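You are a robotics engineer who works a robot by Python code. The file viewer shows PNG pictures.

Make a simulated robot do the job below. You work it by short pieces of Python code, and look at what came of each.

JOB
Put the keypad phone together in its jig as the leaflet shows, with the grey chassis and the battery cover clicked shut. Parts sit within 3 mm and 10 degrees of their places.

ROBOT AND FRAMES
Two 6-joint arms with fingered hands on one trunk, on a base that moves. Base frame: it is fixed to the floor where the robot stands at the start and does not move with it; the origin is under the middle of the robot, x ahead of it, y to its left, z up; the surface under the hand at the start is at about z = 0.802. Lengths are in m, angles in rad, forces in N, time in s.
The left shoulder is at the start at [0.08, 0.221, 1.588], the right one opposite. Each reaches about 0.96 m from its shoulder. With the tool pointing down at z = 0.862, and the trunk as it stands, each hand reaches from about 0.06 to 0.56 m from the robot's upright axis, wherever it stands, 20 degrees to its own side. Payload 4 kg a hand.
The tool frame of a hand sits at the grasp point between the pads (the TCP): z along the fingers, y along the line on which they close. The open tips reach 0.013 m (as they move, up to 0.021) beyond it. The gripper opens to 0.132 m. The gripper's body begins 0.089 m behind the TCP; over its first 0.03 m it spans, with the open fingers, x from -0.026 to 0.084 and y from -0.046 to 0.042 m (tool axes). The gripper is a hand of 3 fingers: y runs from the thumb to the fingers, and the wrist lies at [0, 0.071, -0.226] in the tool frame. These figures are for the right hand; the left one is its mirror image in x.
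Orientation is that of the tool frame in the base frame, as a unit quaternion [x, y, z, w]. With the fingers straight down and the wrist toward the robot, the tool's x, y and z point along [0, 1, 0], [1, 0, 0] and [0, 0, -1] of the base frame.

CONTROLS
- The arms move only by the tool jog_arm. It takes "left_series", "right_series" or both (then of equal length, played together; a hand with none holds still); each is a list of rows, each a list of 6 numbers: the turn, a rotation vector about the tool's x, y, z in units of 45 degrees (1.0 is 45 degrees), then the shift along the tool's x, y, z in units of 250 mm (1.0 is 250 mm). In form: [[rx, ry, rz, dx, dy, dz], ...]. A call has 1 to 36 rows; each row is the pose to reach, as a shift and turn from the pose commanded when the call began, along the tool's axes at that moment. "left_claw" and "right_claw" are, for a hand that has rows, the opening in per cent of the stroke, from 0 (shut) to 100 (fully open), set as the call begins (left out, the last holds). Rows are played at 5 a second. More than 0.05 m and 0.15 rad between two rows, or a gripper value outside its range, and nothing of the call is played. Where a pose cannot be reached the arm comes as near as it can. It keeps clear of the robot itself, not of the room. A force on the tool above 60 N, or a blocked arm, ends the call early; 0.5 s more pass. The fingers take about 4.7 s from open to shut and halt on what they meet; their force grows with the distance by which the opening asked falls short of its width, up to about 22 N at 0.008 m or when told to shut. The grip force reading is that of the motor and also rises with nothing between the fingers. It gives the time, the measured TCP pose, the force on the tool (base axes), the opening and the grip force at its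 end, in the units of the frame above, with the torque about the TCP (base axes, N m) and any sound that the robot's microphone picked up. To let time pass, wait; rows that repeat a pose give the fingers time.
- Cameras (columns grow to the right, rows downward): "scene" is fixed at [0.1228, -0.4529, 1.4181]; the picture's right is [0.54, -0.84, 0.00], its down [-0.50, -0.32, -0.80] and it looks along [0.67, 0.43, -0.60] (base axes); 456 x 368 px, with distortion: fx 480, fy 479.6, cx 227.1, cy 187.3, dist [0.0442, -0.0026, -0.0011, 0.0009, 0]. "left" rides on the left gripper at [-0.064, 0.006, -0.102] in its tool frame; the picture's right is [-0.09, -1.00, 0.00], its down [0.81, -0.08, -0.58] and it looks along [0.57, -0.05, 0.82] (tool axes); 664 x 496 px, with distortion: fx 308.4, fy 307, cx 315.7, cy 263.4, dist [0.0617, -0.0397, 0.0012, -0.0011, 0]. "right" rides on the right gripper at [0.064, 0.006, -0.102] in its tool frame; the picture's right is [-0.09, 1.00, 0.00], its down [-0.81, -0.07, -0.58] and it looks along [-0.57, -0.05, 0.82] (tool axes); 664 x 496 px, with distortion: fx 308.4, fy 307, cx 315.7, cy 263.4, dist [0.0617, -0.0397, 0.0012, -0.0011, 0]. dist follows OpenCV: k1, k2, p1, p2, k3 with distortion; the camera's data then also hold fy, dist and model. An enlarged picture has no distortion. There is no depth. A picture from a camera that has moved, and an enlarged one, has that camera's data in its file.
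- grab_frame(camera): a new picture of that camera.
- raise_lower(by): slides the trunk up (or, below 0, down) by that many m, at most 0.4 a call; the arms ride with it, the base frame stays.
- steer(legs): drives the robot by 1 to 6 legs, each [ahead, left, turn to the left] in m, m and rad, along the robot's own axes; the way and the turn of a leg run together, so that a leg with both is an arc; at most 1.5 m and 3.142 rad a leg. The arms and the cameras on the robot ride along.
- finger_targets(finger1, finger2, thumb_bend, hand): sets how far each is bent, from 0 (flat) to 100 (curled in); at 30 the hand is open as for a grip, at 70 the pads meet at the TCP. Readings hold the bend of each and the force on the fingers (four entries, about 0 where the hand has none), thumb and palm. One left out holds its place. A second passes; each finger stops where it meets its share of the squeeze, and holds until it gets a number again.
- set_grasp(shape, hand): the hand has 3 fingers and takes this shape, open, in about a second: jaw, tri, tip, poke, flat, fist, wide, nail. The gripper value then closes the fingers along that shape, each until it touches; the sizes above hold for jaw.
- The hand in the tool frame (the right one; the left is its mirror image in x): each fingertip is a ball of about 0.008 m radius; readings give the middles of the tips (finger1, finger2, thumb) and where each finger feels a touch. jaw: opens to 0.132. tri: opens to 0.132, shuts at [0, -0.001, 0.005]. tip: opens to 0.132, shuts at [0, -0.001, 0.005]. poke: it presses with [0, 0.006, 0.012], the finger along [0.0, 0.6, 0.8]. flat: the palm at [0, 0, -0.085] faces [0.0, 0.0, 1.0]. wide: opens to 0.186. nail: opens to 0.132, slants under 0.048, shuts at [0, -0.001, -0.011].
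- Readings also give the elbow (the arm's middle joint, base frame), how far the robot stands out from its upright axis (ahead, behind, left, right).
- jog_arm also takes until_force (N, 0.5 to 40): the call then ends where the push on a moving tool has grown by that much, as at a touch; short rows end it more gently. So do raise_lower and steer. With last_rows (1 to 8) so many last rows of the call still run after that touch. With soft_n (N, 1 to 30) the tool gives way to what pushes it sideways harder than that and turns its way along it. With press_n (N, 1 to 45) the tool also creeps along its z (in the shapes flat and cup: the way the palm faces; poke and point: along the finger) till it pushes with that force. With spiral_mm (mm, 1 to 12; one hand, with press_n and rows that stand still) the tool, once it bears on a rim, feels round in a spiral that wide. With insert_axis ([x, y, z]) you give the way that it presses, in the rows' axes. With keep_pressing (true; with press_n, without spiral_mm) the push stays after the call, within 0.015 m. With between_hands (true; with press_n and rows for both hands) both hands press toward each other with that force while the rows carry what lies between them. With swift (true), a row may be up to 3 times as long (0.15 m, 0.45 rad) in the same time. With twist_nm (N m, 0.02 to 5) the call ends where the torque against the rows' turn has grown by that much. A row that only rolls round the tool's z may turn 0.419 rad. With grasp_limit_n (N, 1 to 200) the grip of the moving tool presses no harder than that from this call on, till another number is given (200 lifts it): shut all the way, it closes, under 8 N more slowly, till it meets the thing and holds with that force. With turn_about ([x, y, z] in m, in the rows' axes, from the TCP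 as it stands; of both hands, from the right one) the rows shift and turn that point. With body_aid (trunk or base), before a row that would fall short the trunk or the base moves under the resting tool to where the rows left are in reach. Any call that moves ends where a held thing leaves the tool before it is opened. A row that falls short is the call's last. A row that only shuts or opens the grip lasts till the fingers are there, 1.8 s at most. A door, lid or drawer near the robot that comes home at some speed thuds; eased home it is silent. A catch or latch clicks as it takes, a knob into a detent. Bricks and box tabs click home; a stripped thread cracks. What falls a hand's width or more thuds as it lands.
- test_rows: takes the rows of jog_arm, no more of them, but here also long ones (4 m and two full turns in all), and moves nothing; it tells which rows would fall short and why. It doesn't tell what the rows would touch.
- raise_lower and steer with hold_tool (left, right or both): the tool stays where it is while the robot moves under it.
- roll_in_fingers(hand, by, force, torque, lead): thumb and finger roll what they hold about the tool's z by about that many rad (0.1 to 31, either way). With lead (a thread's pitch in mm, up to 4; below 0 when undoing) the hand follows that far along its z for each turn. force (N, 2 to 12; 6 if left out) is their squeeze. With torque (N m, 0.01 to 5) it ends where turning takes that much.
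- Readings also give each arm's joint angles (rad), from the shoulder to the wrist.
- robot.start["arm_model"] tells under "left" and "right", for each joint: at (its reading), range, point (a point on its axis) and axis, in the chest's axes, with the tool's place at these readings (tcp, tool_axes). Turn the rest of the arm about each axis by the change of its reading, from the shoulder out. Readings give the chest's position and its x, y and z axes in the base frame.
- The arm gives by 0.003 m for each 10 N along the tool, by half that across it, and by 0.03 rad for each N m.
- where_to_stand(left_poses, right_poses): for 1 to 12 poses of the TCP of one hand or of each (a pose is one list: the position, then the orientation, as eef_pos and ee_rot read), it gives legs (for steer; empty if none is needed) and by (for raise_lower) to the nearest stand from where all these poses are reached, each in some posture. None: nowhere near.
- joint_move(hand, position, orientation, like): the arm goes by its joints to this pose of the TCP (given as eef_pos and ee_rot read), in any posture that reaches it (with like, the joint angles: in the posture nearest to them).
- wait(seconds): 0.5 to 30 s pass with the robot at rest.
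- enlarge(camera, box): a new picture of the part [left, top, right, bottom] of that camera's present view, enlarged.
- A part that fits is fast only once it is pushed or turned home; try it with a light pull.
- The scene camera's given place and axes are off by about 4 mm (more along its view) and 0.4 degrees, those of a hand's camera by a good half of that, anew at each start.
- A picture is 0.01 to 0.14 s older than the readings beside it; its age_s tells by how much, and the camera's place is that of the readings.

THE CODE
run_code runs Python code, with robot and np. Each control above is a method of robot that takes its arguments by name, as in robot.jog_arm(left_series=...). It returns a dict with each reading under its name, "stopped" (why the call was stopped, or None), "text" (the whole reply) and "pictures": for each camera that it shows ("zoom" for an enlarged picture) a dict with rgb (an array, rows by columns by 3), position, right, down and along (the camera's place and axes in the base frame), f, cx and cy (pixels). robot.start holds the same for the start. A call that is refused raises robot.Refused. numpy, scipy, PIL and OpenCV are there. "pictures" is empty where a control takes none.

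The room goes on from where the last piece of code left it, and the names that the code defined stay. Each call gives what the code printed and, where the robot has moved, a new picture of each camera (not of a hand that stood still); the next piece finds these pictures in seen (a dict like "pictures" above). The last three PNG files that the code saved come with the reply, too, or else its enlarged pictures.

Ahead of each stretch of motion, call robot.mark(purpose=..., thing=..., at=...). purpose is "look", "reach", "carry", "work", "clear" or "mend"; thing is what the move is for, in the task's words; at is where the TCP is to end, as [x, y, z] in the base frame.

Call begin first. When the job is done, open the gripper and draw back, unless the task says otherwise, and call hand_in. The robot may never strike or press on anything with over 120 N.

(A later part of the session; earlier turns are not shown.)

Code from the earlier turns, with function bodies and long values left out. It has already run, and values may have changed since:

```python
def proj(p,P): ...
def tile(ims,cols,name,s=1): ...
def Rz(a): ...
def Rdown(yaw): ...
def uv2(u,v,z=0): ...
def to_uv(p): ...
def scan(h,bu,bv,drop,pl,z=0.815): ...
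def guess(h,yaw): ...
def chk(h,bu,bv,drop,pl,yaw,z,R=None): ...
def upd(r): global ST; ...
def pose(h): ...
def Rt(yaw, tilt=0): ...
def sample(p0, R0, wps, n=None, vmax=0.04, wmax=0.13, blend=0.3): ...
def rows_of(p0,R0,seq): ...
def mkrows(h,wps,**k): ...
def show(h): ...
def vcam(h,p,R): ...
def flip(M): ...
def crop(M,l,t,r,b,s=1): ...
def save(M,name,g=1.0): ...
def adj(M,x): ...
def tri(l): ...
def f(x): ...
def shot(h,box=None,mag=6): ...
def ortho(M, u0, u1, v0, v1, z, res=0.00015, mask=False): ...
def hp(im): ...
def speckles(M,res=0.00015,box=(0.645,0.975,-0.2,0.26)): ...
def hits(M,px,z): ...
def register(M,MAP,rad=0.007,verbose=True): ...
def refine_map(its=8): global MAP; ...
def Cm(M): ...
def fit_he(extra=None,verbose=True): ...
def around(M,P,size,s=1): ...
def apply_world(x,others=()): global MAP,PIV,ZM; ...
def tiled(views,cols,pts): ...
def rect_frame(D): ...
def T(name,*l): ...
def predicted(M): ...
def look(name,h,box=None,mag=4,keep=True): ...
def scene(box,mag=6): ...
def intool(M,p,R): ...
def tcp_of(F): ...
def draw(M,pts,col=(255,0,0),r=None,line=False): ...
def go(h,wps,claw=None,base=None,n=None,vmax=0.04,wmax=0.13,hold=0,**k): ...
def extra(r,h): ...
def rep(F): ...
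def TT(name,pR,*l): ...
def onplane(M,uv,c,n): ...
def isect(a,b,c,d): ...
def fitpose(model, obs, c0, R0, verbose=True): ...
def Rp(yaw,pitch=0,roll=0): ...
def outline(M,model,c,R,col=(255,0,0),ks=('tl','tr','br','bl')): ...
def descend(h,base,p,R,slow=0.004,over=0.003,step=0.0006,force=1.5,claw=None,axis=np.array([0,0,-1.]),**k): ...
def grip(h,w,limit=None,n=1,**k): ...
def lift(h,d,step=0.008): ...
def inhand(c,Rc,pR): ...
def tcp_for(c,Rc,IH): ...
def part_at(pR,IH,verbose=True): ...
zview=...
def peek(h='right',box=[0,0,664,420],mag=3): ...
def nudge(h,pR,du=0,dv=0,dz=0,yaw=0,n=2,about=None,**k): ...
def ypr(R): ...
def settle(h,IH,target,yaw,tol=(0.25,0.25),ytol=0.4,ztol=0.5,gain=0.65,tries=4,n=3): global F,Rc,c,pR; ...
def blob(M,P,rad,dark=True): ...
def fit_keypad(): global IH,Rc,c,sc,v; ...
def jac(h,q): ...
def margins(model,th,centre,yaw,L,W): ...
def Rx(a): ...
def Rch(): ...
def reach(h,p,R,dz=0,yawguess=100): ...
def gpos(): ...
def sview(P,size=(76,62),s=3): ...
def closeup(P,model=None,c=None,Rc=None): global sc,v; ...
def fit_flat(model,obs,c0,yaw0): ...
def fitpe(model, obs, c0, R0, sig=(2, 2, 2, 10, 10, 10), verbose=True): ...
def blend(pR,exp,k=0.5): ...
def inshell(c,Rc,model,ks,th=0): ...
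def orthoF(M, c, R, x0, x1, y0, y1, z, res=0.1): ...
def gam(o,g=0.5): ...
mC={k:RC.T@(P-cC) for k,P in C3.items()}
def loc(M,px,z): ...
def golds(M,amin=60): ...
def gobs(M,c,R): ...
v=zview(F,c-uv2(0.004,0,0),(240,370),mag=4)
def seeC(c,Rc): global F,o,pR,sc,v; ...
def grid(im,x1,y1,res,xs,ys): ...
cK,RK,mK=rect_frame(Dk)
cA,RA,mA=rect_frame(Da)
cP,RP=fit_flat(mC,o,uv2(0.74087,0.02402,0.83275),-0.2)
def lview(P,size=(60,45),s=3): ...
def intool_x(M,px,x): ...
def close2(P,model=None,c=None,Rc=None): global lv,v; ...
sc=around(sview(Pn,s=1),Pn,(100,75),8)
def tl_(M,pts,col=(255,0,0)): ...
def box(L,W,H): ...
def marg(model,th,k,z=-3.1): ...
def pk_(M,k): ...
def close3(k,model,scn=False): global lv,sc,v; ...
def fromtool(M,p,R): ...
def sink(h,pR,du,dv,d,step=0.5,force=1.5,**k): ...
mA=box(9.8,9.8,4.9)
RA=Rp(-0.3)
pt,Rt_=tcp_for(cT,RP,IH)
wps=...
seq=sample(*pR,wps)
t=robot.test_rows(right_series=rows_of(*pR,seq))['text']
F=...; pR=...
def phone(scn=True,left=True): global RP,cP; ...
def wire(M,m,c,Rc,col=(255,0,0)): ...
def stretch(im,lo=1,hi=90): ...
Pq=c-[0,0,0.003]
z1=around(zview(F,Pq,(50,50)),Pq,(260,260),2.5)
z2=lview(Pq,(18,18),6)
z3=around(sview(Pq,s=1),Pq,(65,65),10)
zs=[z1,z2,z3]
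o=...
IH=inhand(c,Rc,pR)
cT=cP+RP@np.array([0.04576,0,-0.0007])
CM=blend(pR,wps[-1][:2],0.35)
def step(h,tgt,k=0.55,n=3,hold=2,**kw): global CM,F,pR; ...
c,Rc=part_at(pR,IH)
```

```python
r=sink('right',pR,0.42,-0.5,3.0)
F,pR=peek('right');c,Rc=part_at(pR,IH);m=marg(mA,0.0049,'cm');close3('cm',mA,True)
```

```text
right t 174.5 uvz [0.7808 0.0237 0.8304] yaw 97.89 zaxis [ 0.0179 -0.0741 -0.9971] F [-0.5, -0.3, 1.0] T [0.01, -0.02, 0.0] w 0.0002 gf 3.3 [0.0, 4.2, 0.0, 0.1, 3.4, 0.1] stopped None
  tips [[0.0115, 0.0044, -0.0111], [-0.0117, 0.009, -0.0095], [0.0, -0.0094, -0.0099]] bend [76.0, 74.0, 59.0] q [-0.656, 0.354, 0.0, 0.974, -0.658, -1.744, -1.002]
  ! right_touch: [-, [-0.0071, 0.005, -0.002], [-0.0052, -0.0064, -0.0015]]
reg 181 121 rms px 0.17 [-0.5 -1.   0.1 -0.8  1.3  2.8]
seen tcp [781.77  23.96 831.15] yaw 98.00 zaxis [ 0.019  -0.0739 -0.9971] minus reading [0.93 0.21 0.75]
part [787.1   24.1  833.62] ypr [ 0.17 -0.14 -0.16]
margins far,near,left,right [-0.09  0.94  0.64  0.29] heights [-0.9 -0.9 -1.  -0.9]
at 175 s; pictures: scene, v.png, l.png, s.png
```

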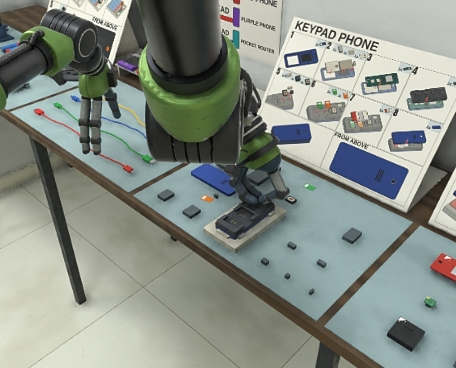

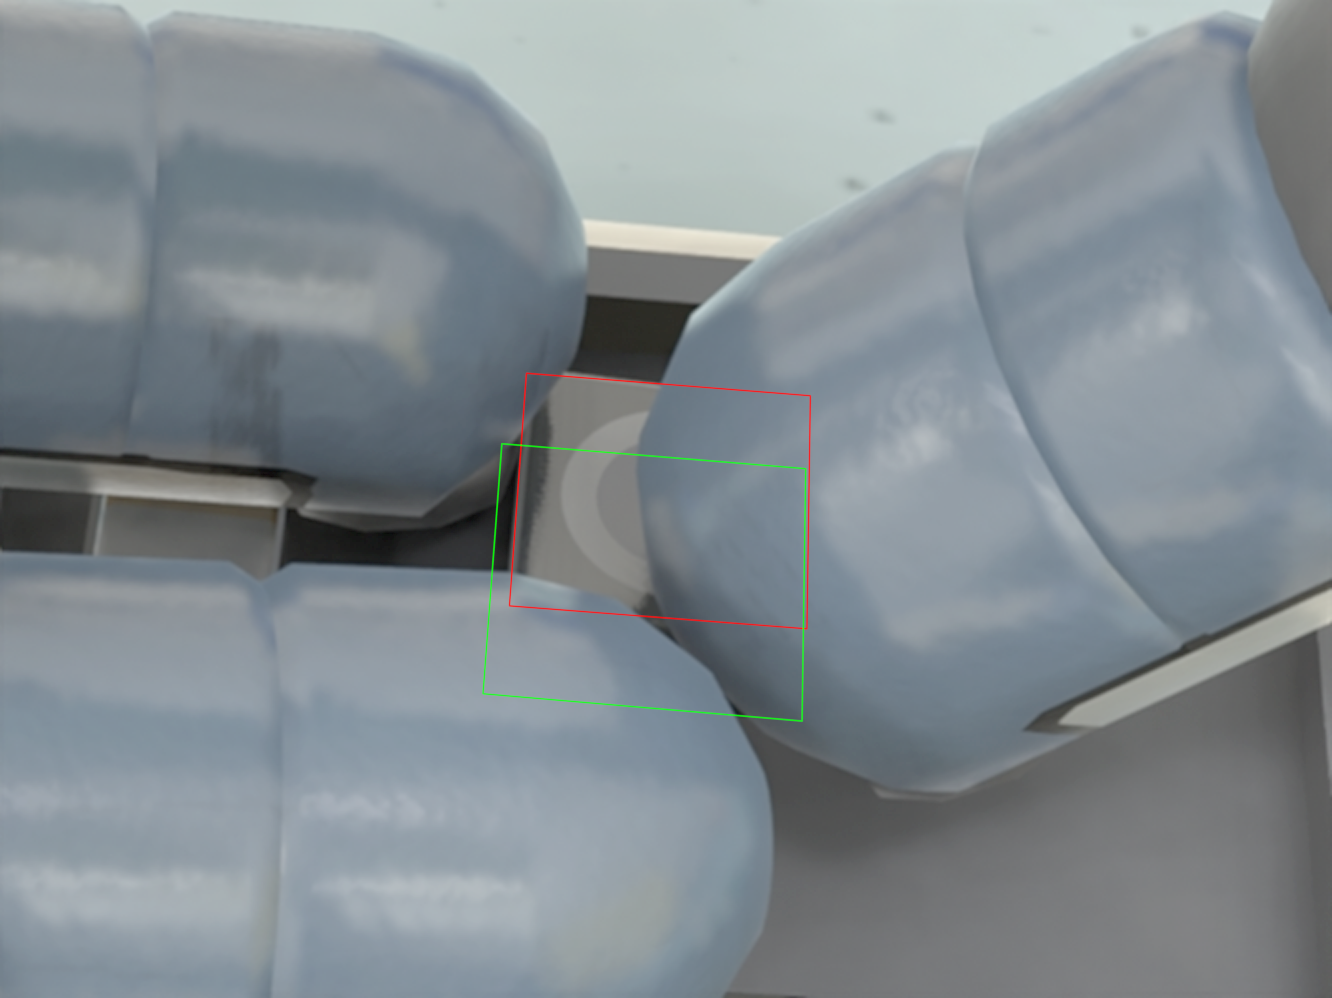

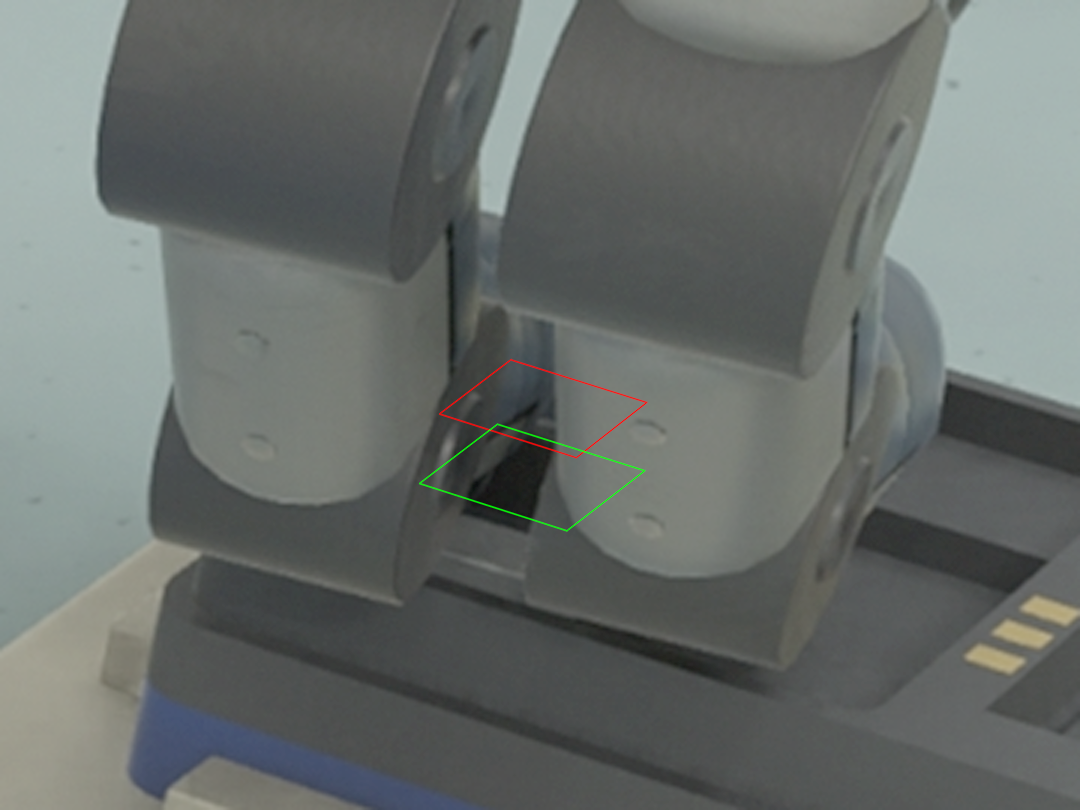

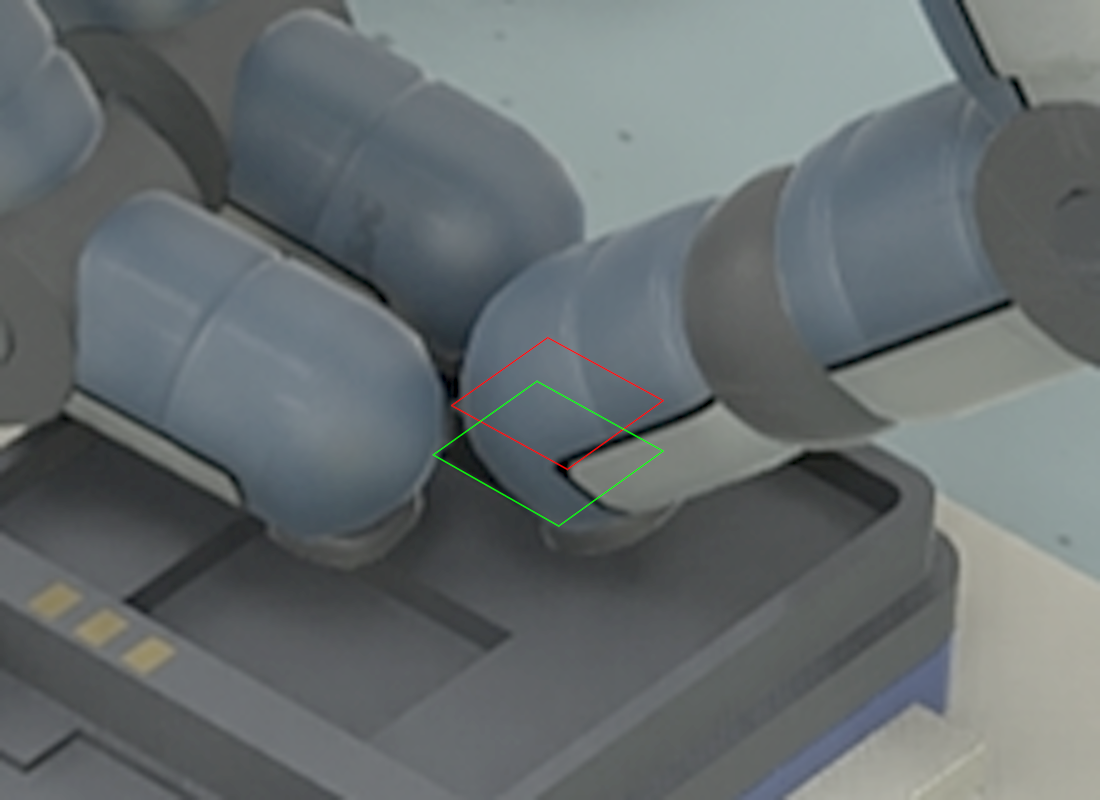

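```python
robot.mark(purpose='clear',thing='camera module',at=[float(x) for x in pR[0]+[0,0,0.015]])
r=grip('right',0.006,n=3)
F,pR=peek('right');c,Rc=cT,RP;close3('cm',mA,True)
```

```text
right t 176.2 uvz [0.781  0.0238 0.8302] yaw 97.89 zaxis [ 0.0179 -0.0741 -0.9971] F [-0.4, -0.9, 1.9] T [0.02, -0.02, 0.01] w 0.0065 gf 0.0 [0.1, 1.4, 0.0, 0.1, 0.0, 0.0] stopped None
  tips [[0.012, 0.0092, -0.0107], [-0.0117, 0.0121, -0.0101], [-0.0005, -0.013, -0.0118]] bend [74.0, 72.0, 55.0] q [-0.656, 0.354, 0.0, 0.974, -0.658, -1.742, -1.002]
  ! left_mean force: [0.13, -0.05, 0.22]
  ! right_mean force: [-0.05, -0.29, 1.24]
  ! right_touch: [-, [-0.0109, 0.0144, -0.003], -]
reg 180 129 rms px 0.16 [-0.4 -1.  -0.  -0.8  1.2  2.8]
seen tcp [781.85  23.97 831.16] yaw 98.00 zaxis [ 0.0191 -0.0734 -0.9971] minus reading [0.81 0.19 0.96]
at 177 s; pictures: scene, right, v.png, l.png, s.png
```

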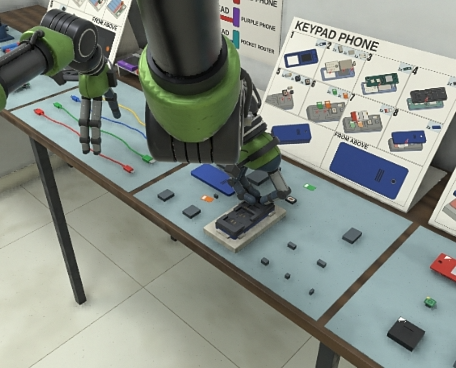

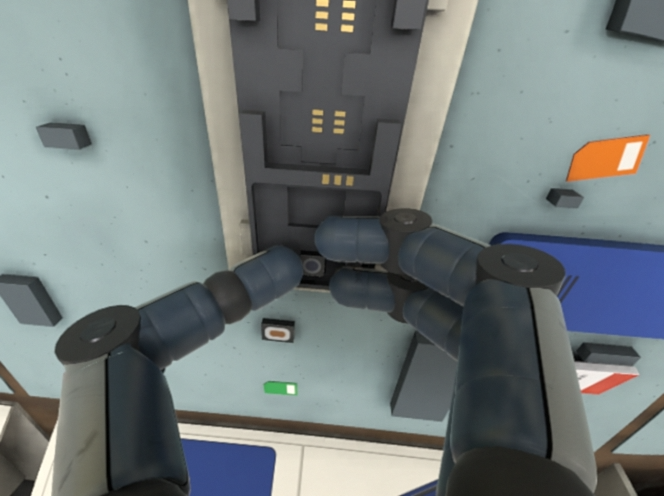

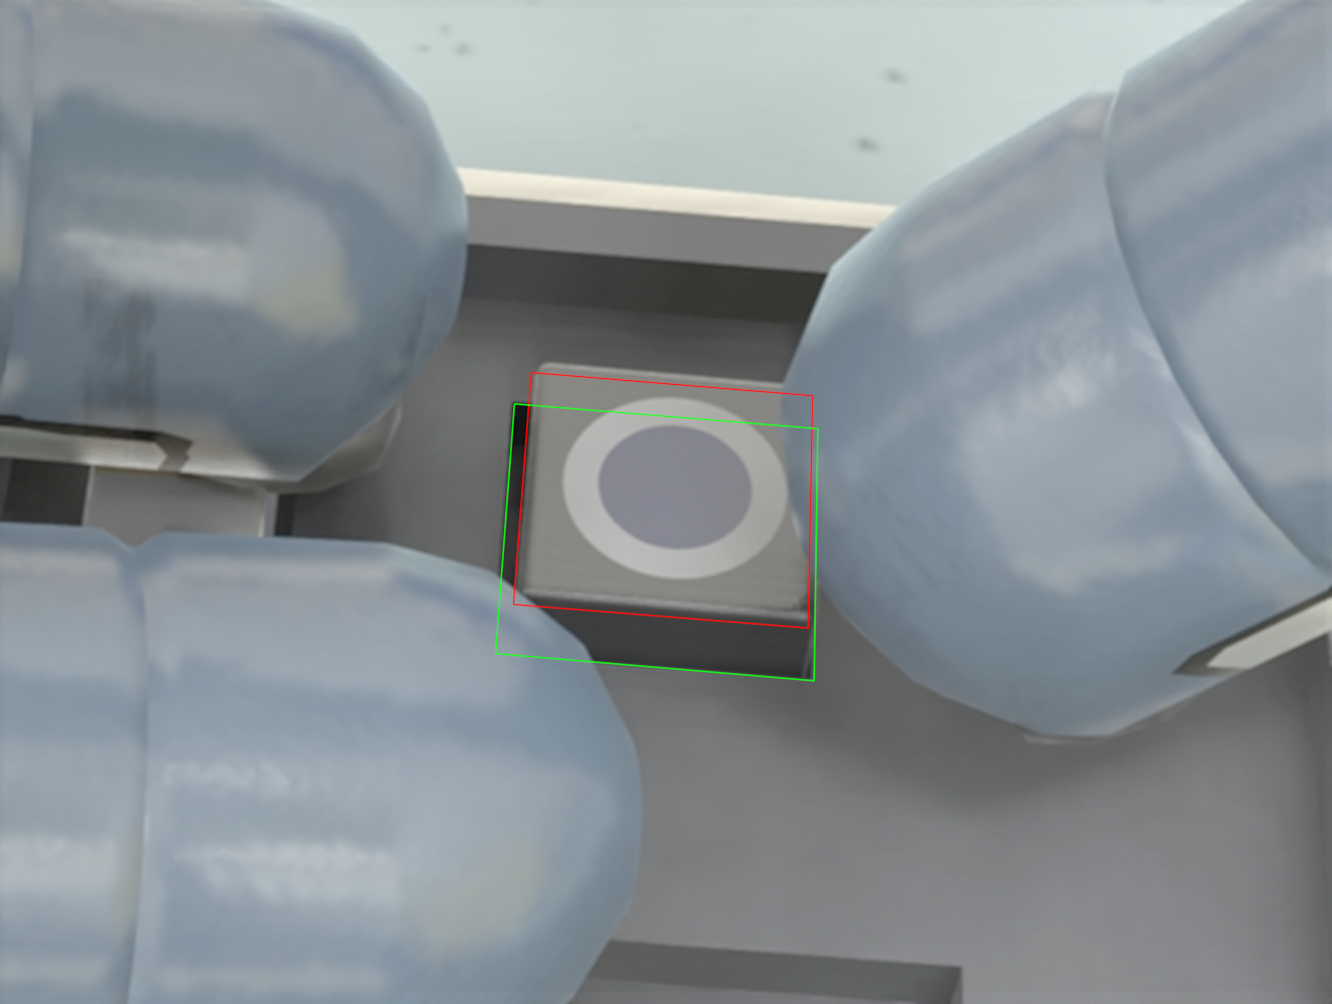

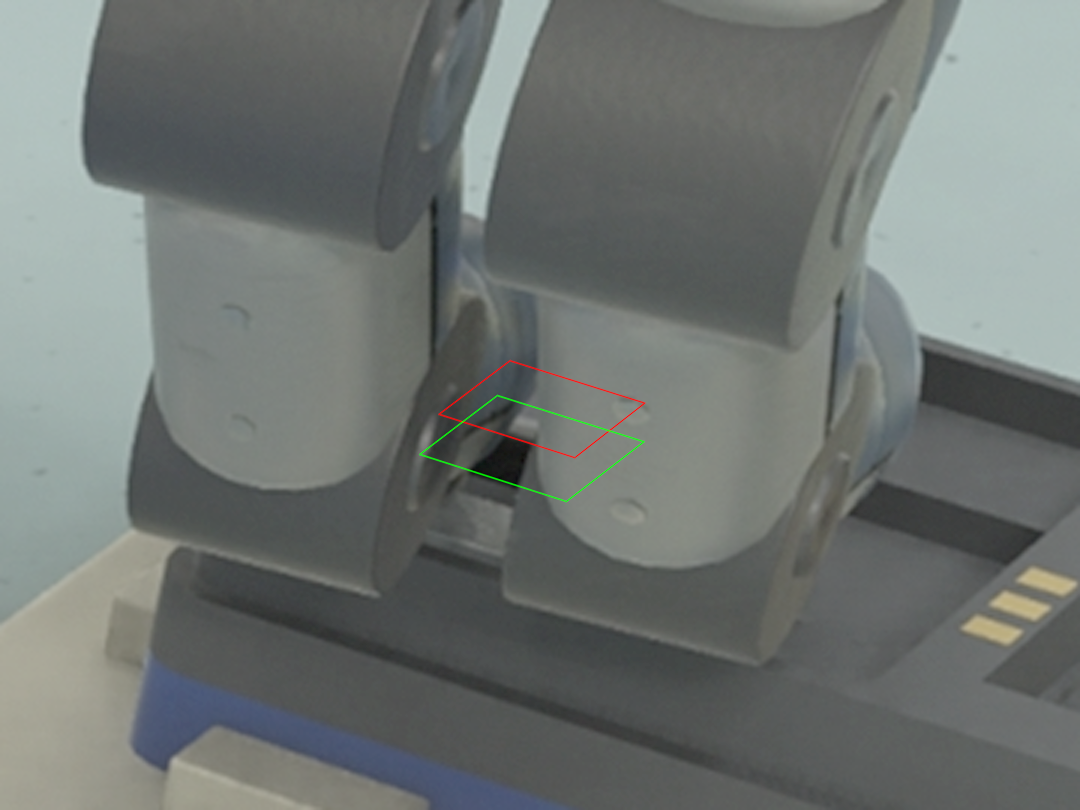

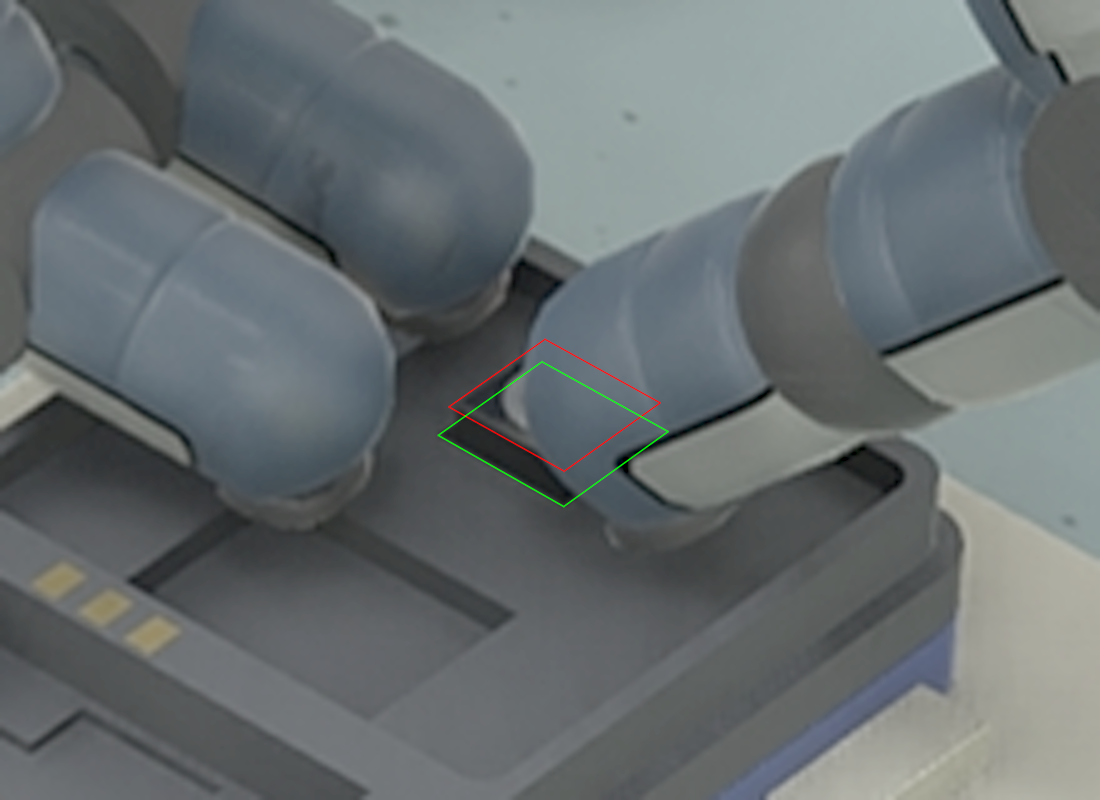

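```python
mK=box(14.7,19.65,4.95);RK=Rp(-1.57)
gpS=np.array([-0.0057,-0.0012,-0.0019])
Rg=Rt(90-1.57+5.3)@Rx(3.0);pg=cK-Rg@gpS;print(to_uv(pg)*1000)
ph=pg+[0,0,0.010]
b0=(pR[0]+uv2(-0.0004,0,-0.0008),pR[1])
wps=[(pR[0]+[0,0,0.012],pR[1],0.007),(ph+uv2(-0.006,0.002,0.026),Rg,0.03),(ph,Rg,0.012)]
seq=sample(*b0,wps);print([(to_uv(p)*1000).round(0).tolist() for p,R in seq])
t=robot.test_rows(right_series=rows_of(*b0,seq+[(pg,Rg)]))['text'];print(t);print(reach('right',pg,Rg,0,94))
```

```text
[853.5537   4.205  805.0874]
[[782.0, 24.0, 832.0], [782.0, 24.0, 837.0], [789.0, 22.0, 841.0], [808.0, 17.0, 842.0], [831.0, 11.0, 841.0], [846.0, 7.0, 835.0], [851.0, 5.0, 826.0], [853.0, 4.0, 819.0], [854.0, 4.0, 815.0]]
right hand would fall short: row 10 (row 10: the arm is stretched; short by 0.005 m and 0.0 rad; the last pose is in reach with the trunk moved by -0.1 m; with body_aid the robot looks for a place from which the rows are in reach)
right fingertips at the last pose, as now bent (base frame): [[0.83, -0.135, 0.815], [0.854, -0.135, 0.814], [0.839, -0.159, 0.817]]
(array([-0.52,  0.74,  0.21, -0.66, -1.39, -0.82]), np.float64(4.7))
at 177 s; pictures: scene
```

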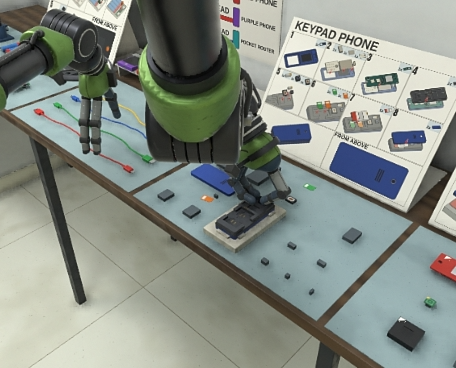

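```python
gpS=np.array([-0.0057,-0.0012,-0.0017])
Rg=Rt(180-1.57+7.2)@Rx(3.0);pg=cK-Rg@gpS;print(to_uv(pg)*1000)
ph=pg+[0,0,0.012]
# knuckle clearance to the jig's far edge
for x in(-19.2,20.5):
    for y in (38,46.5): print((to_uv(pg+Rg@np.array([x,y,-15.8])/1000)*1000).round(1))
print(reach('right',pg,Rg,0,185))
```

```text
[858.7683  -2.3021 805.2871]
[818.3  13.  819.1]
[809.8  12.2 818.6]
[822.2 -26.5 819.1]
[813.7 -27.3 818.6]
(array([-0.42,  0.2 ,  1.11, -0.39, -0.63, -2.57]), np.float64(0.0))
at 177 s; pictures: none, as the robot has not moved
```

```python
gpS=np.array([-0.0057,-0.0012,-0.0018])
Rg=Rt(90-1.57+5.3)@Rx(3.0);pg=cK-Rg@gpS
print(reach('right',pg,Rg,-0.028,94))
ph=pg+[0,0,0.038]
wps=[(pR[0]+[0,0,0.012],pR[1],0.007),(ph,Rg,0.025)]
robot.mark(purpose='reach',thing='speaker',at=[float(x) for x in pg])
r=go('right',[wps[0]],base=b0,n=3)
r=go('right',[wps[1]],base=wps[0][:2],claw=0.019)
r=upd(robot.raise_lower(by=-0.028));show('right');extra(r,'right')
F,pR=peek('right');print(inhand(cK,RK,pR)[0]*1000)
Lq=look('Lq','left',[100,330,400,496],6)
closeup(cK,mK,cK,RK)
Pq=cP+RP@np.array([0.04,0.005,0]);s3=around(sview(Pq,s=1),Pq,(220,160),5);save(s3,'p.png',0.6)
```

```text
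(array([-0.52,  0.59,  0.59, -0.65, -1.58, -0.96]), np.float64(0.0))
right t 177.7 uvz [0.7815 0.0242 0.8421] yaw 97.89 zaxis [ 0.0179 -0.0741 -0.9971] F [0.2, 0.0, 0.1] T [0.0, 0.02, 0.01] w 0.0056 gf 0.0 [0.1, 0.1, 0.0, 0.1, 0.1, 0.1] stopped None
  tips [[0.012, 0.0092, -0.0107], [-0.013, 0.0132, -0.0096], [0.0, -0.012, -0.012]] bend [73.0, 73.0, 56.0] q [-0.656, 0.337, 0.0, 1.038, -0.663, -1.778, -1.031]
right t 179.4 uvz [0.8539 0.0024 0.8429] yaw 93.55 zaxis [ 0.0047 -0.0558 -0.9984] F [0.4, -0.6, 0.1] T [0.02, 0.0, 0.0] w 0.0187 gf 0.0 [0.1, 0.0, 0.0, 0.0, 0.0, 0.0] stopped None
  tips [[0.0118, 0.0178, -0.0104], [-0.0118, 0.0171, -0.0097], [-0.0002, -0.0193, -0.0117]] bend [70.0, 70.0, 49.0] q [-0.527, 0.539, 0.0, 0.723, -0.651, -1.651, -1.004]
right t 180.5 uvz [0.8538 0.0032 0.8149] yaw 93.55 zaxis [ 0.0047 -0.0558 -0.9984] F [0.2, 0.3, -0.3] T [0.0, -0.03, -0.01] w 0.0187 gf 0.0 [0.0, 0.0, 0.1, 0.0, 0.1, 0.0] stopped None
  tips [[0.0118, 0.0178, -0.0104], [-0.0118, 0.0171, -0.0097], [-0.0002, -0.0193, -0.0117]] bend [70.0, 70.0, 49.0] q [-0.529, 0.539, 0.0, 0.723, -0.653, -1.651, -1.004]
reg 172 116 rms px 0.20 [-1.  -0.6  1.2  0.9  1.2  0.9]
seen tcp [853.14   2.81 816.67] yaw 93.67 zaxis [ 0.006  -0.0545 -0.9985] minus reading [-0.68 -0.44  1.77]
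[-6.181   0.7998  9.613 ]
reg 174 163 rms px 0.18 [ 0.6 -0.2  0.3 -1.7 -1.6  2.1]
at 181 s; pictures: scene, right, left, v.png, s.png, p.png
```

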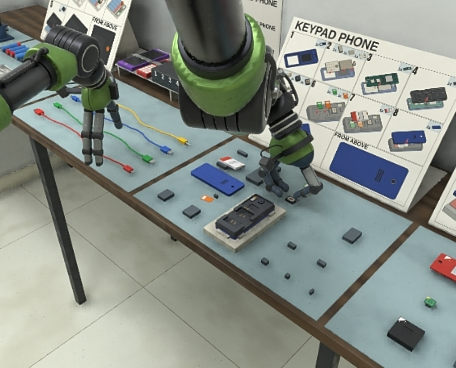

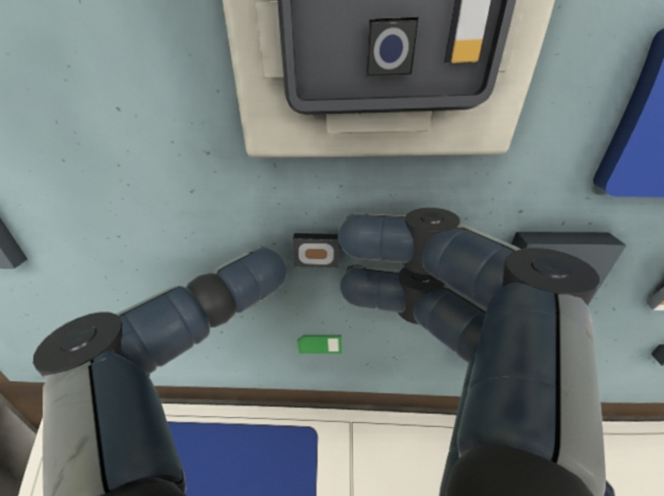

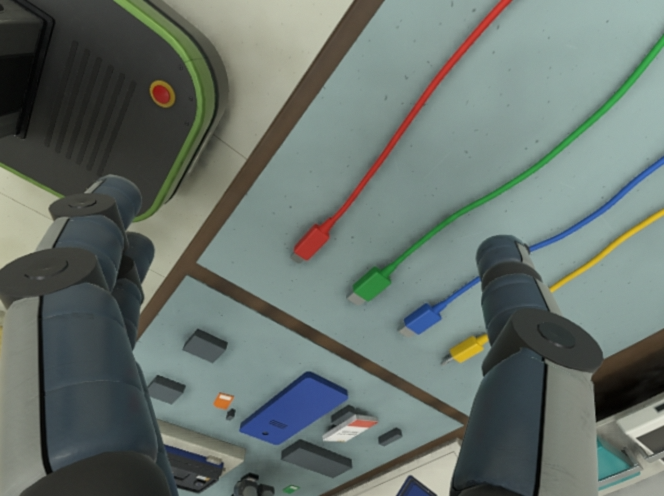

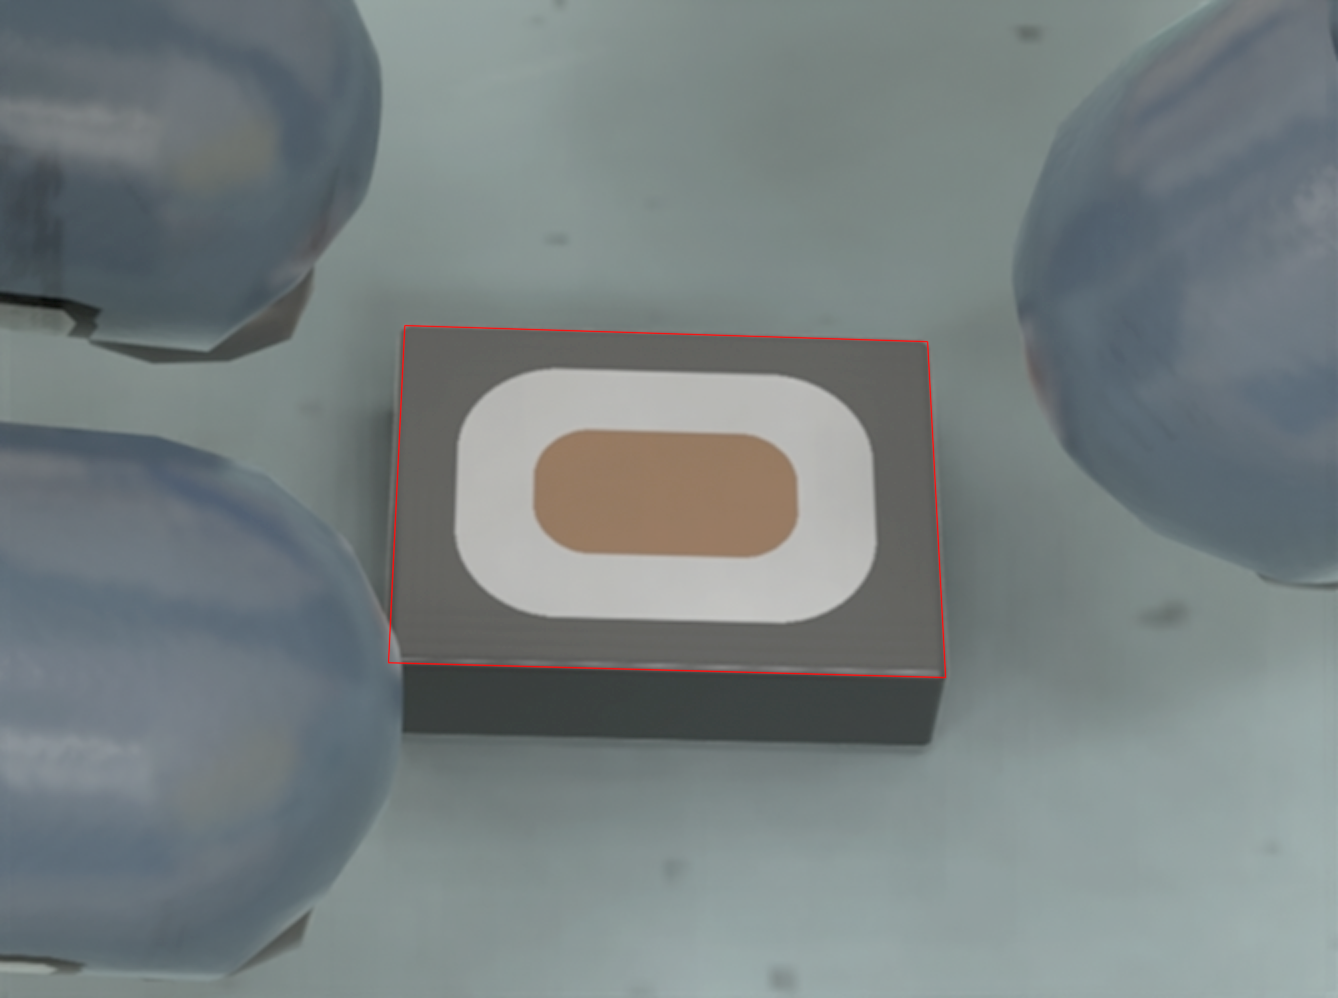

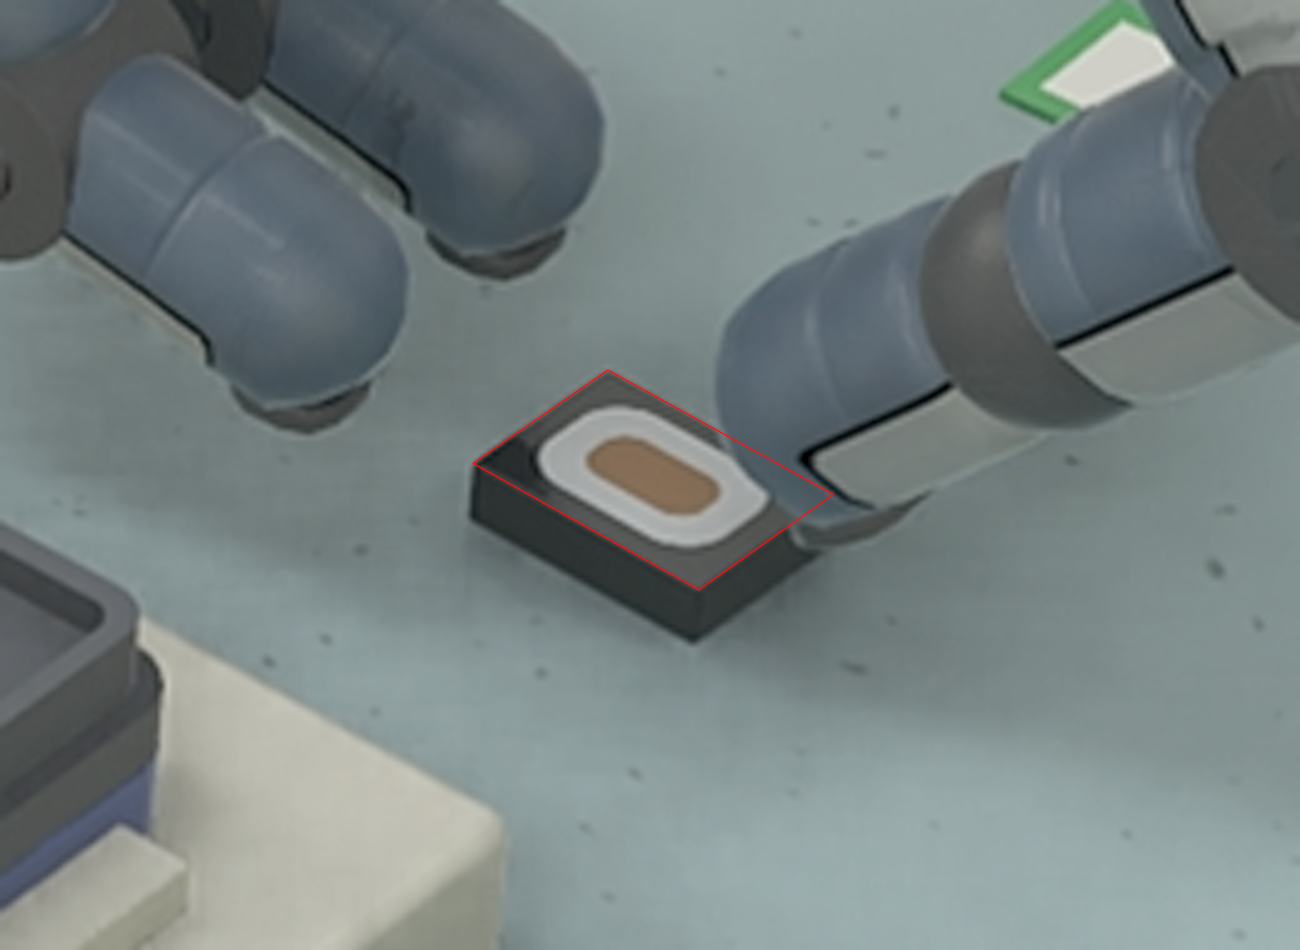

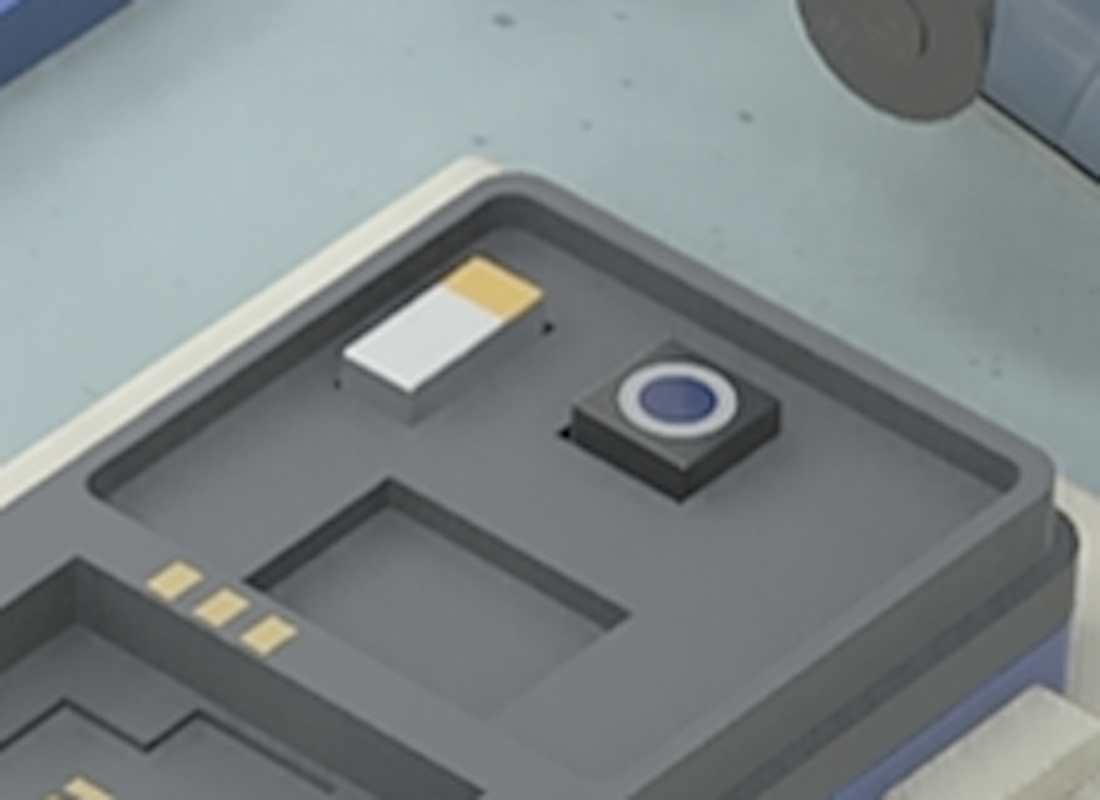

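```python
Fc6=look('Rc6','right',None,6)
CM=blend(pR,(pg+[0,0,0.010],Rg),0.25)
r=go('right',[(pg+[0,0,0.003],Rg,0.004),(pg,Rg,0.002)],base=CM,hold=2)
F,pR=peek('right');e=inhand(cK,RK,pR)[0]*1000;print(e)
if abs(e[0]+5.7)<1.8 and abs(e[1]+1.2)<1.3 and -2.4<e[2]<-1.4:
    r=grip('right',0.008,3,n=6)
    F,pR=peek('right');print(inhand(cK,RK,pR)[0]*1000)
closeup(cK,mK,cK,RK)
```

```text
reg 174 103 rms px 0.54 [-1.  -0.6  1.1  0.9  1.3  0.8]
right t 182.3 uvz [0.8552 0.0041 0.8041] yaw 93.55 zaxis [ 0.0047 -0.0558 -0.9984] F [0.3, 0.0, 0.4] T [-0.02, 0.01, -0.03] w 0.0187 gf 0.0 [0.0, 0.0, 0.0, 0.1, 0.0, 0.0] stopped None
  tips [[0.0118, 0.0178, -0.0104], [-0.0118, 0.0171, -0.0097], [-0.0002, -0.0193, -0.0117]] bend [70.0, 70.0, 49.0] q [-0.529, 0.574, 0.0, 0.625, -0.649, -1.602, -0.963]
  ! left_mean force: [-0.68, 0.25, -0.18]
  ! right_mean force: [-0.12, -0.37, -0.1]
reg 153 103 rms px 0.20 [-1.8 -0.9 -0.7 -1.3  0.2  1.9]
seen tcp [853.83   4.24 805.35] yaw 93.67 zaxis [ 0.006  -0.0542 -0.9985] minus reading [-1.36  0.13  1.25]
[-5.4313 -1.2017 -1.6205]
right t 184.4 uvz [0.8552 0.004  0.8044] yaw 93.55 zaxis [ 0.0047 -0.0558 -0.9984] F [0.2, -0.2, 1.0] T [0.0, 0.0, 0.0] w 0.0085 gf 0.0 [0.0, 3.3, 0.0, 0.1, 3.4, 0.1] stopped None
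  tips [[0.0118, 0.0127, -0.011], [-0.0125, 0.013, -0.0101], [-0.0002, -0.0137, -0.0103]] bend [72.0, 72.0, 55.0] q [-0.529, 0.574, 0.0, 0.625, -0.649, -1.602, -0.965]
  ! left_mean force: [-0.07, -0.09, 0.03]
  ! right_mean force: [0.1, -0.18, 0.01]
  ! right_touch: [-, [-0.0074, 0.008, -0.0038], [-0.0053, -0.0116, -0.0013]]
reg 158 105 rms px 0.26 [-1.8 -0.8 -0.6 -1.4  0.2  1.9]
seen tcp [853.84   4.17 805.61] yaw 93.67 zaxis [ 0.0062 -0.0544 -0.9985] minus reading [-1.36  0.16  1.21]
[-5.4196 -1.116  -1.3602]
at 184 s; pictures: scene, right, v.png, s.png
```

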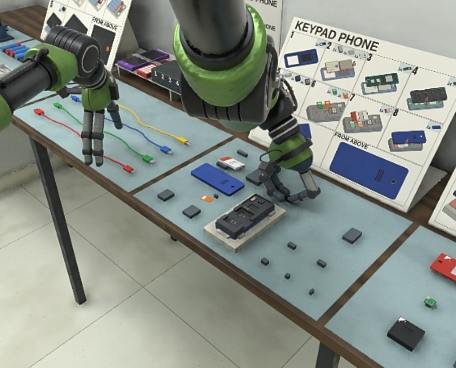

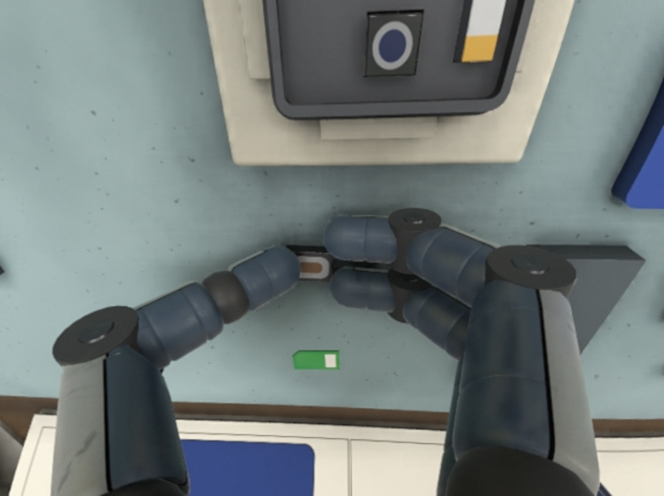

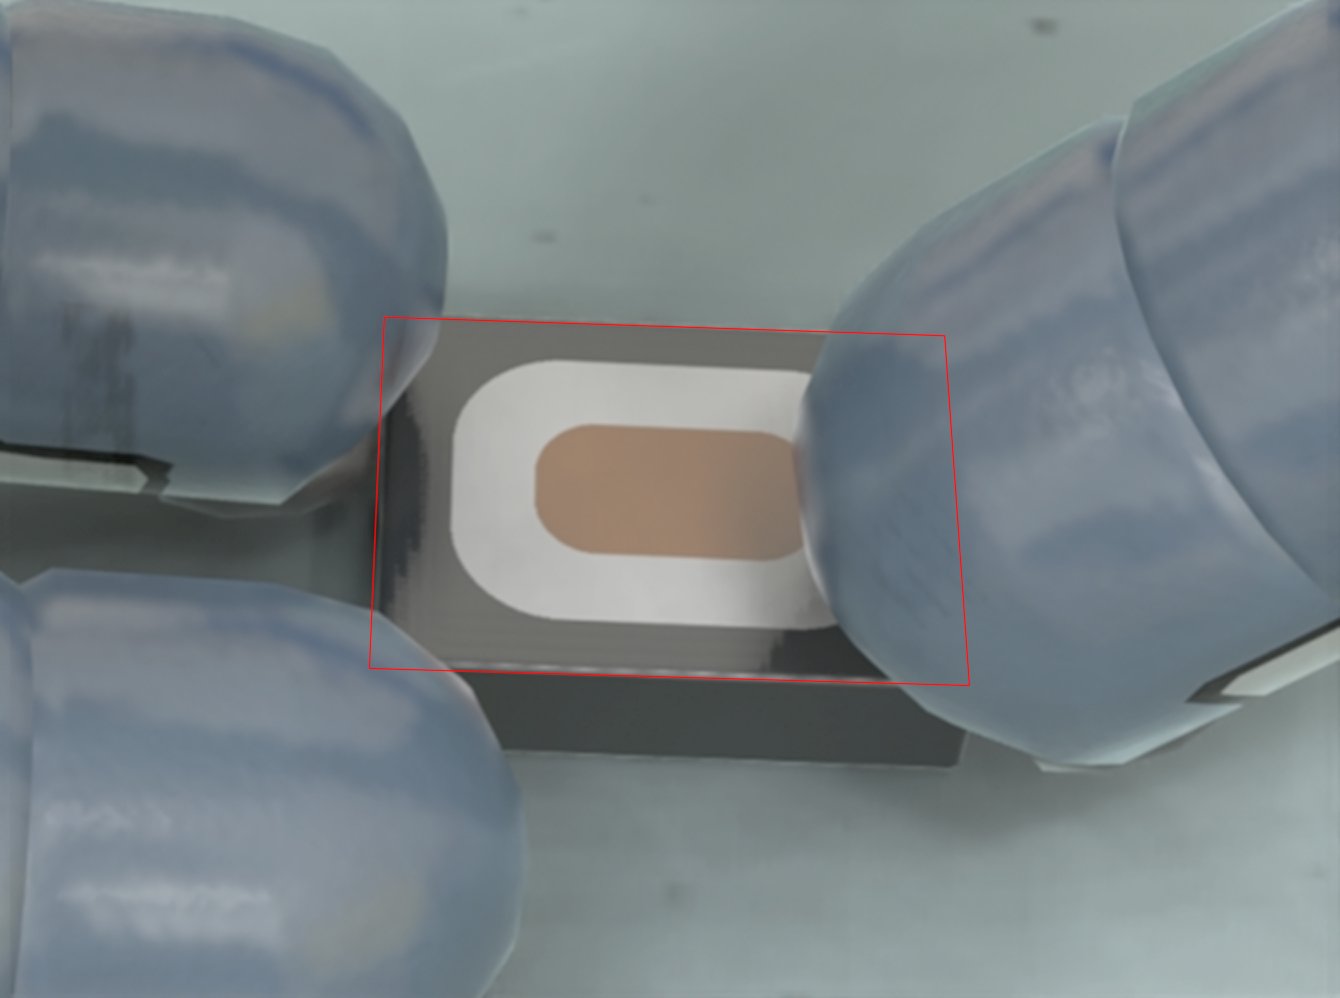

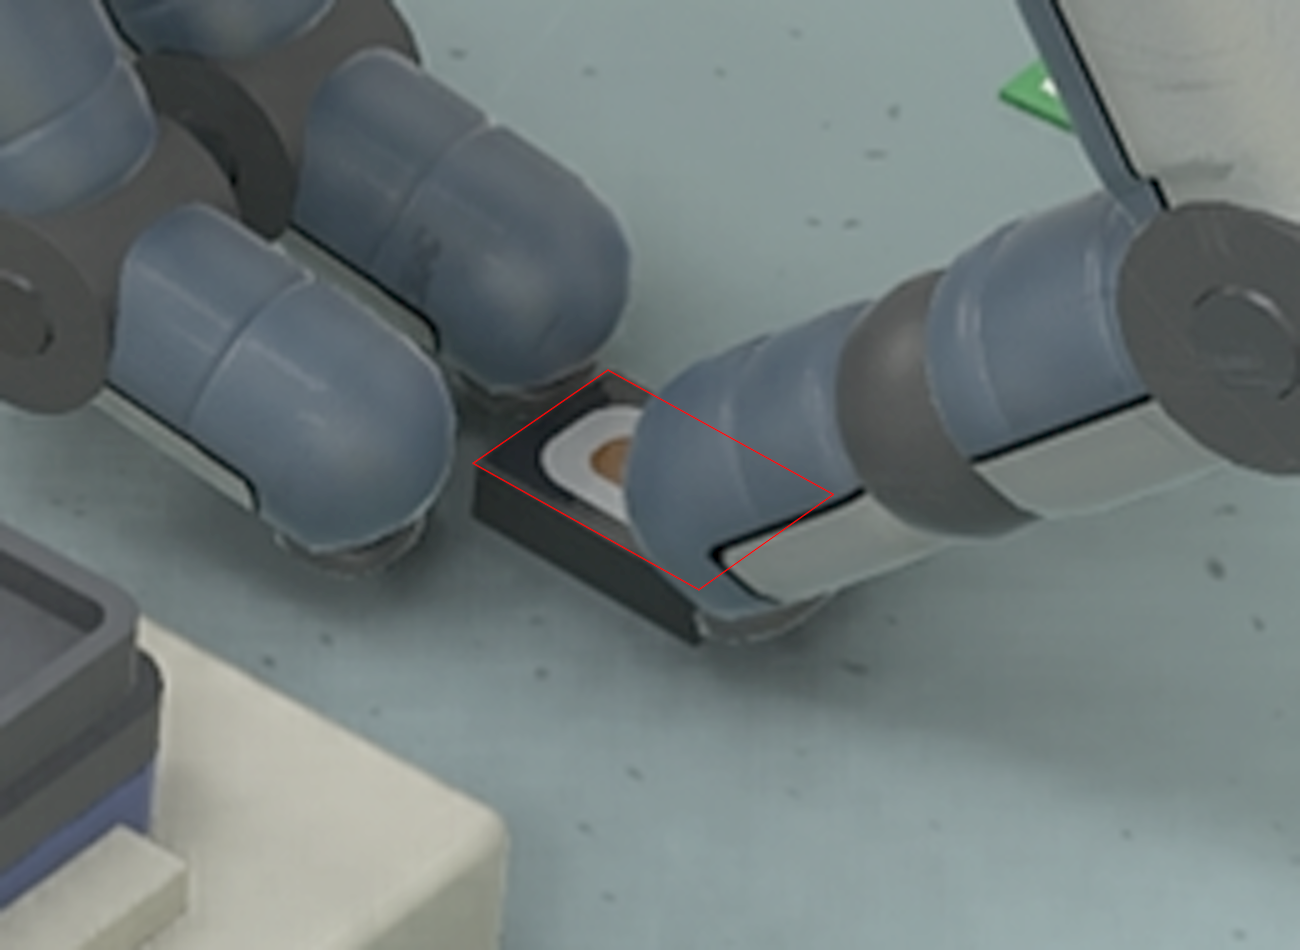

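```python
IH=inhand(cK+uv2(0,-0.0003,0),RK,pR)
cT=cP+RP@np.array([0.0219,0,-0.0007]);pt,Rt_=tcp_for(cT,RP,IH)
robot.mark(purpose='carry',thing='speaker',at=[float(x) for x in pt])
r=upd(robot.raise_lower(by=0.028));show('right');extra(r,'right')
F,pR=peek('right');c,Rc=part_at(pR,IH)
Lq=look('Lq','left',[100,330,400,496],6)
closeup(c,mK,c,Rc)
```

```text
right t 185.3 uvz [0.8537 0.0035 0.8323] yaw 93.66 zaxis [ 0.0068 -0.0556 -0.9984] F [-0.9, 0.1, -0.7] T [0.02, -0.03, -0.03] w 0.0089 gf 0.1 [0.0, 4.4, 0.0, 0.0, 4.4, 0.0] stopped None
  tips [[0.0118, 0.0127, -0.011], [-0.0125, 0.013, -0.0101], [-0.0002, -0.0137, -0.0103]] bend [72.0, 72.0, 54.0] q [-0.529, 0.579, 0.0, 0.613, -0.649, -1.595, -0.962]
  ! right_touch: [-, [-0.0064, 0.0078, -0.0027], [-0.0049, -0.0116, -0.0017]]
reg 175 115 rms px 0.18 [-0.7 -0.3  0.7 -1.3  1.1  2.2]
seen tcp [853.71   3.94 832.68] yaw 93.68 zaxis [ 0.0058 -0.0544 -0.9985] minus reading [0.04 0.41 0.38]
part [859.18   2.95 834.11] ypr [-1.56  0.03  0.  ]
reg 241 202 rms px 0.19 [-0.1  1.   0.3 -1.1 -0.5  0.1]
at 185 s; pictures: scene, right, left, v.png, s.png
```

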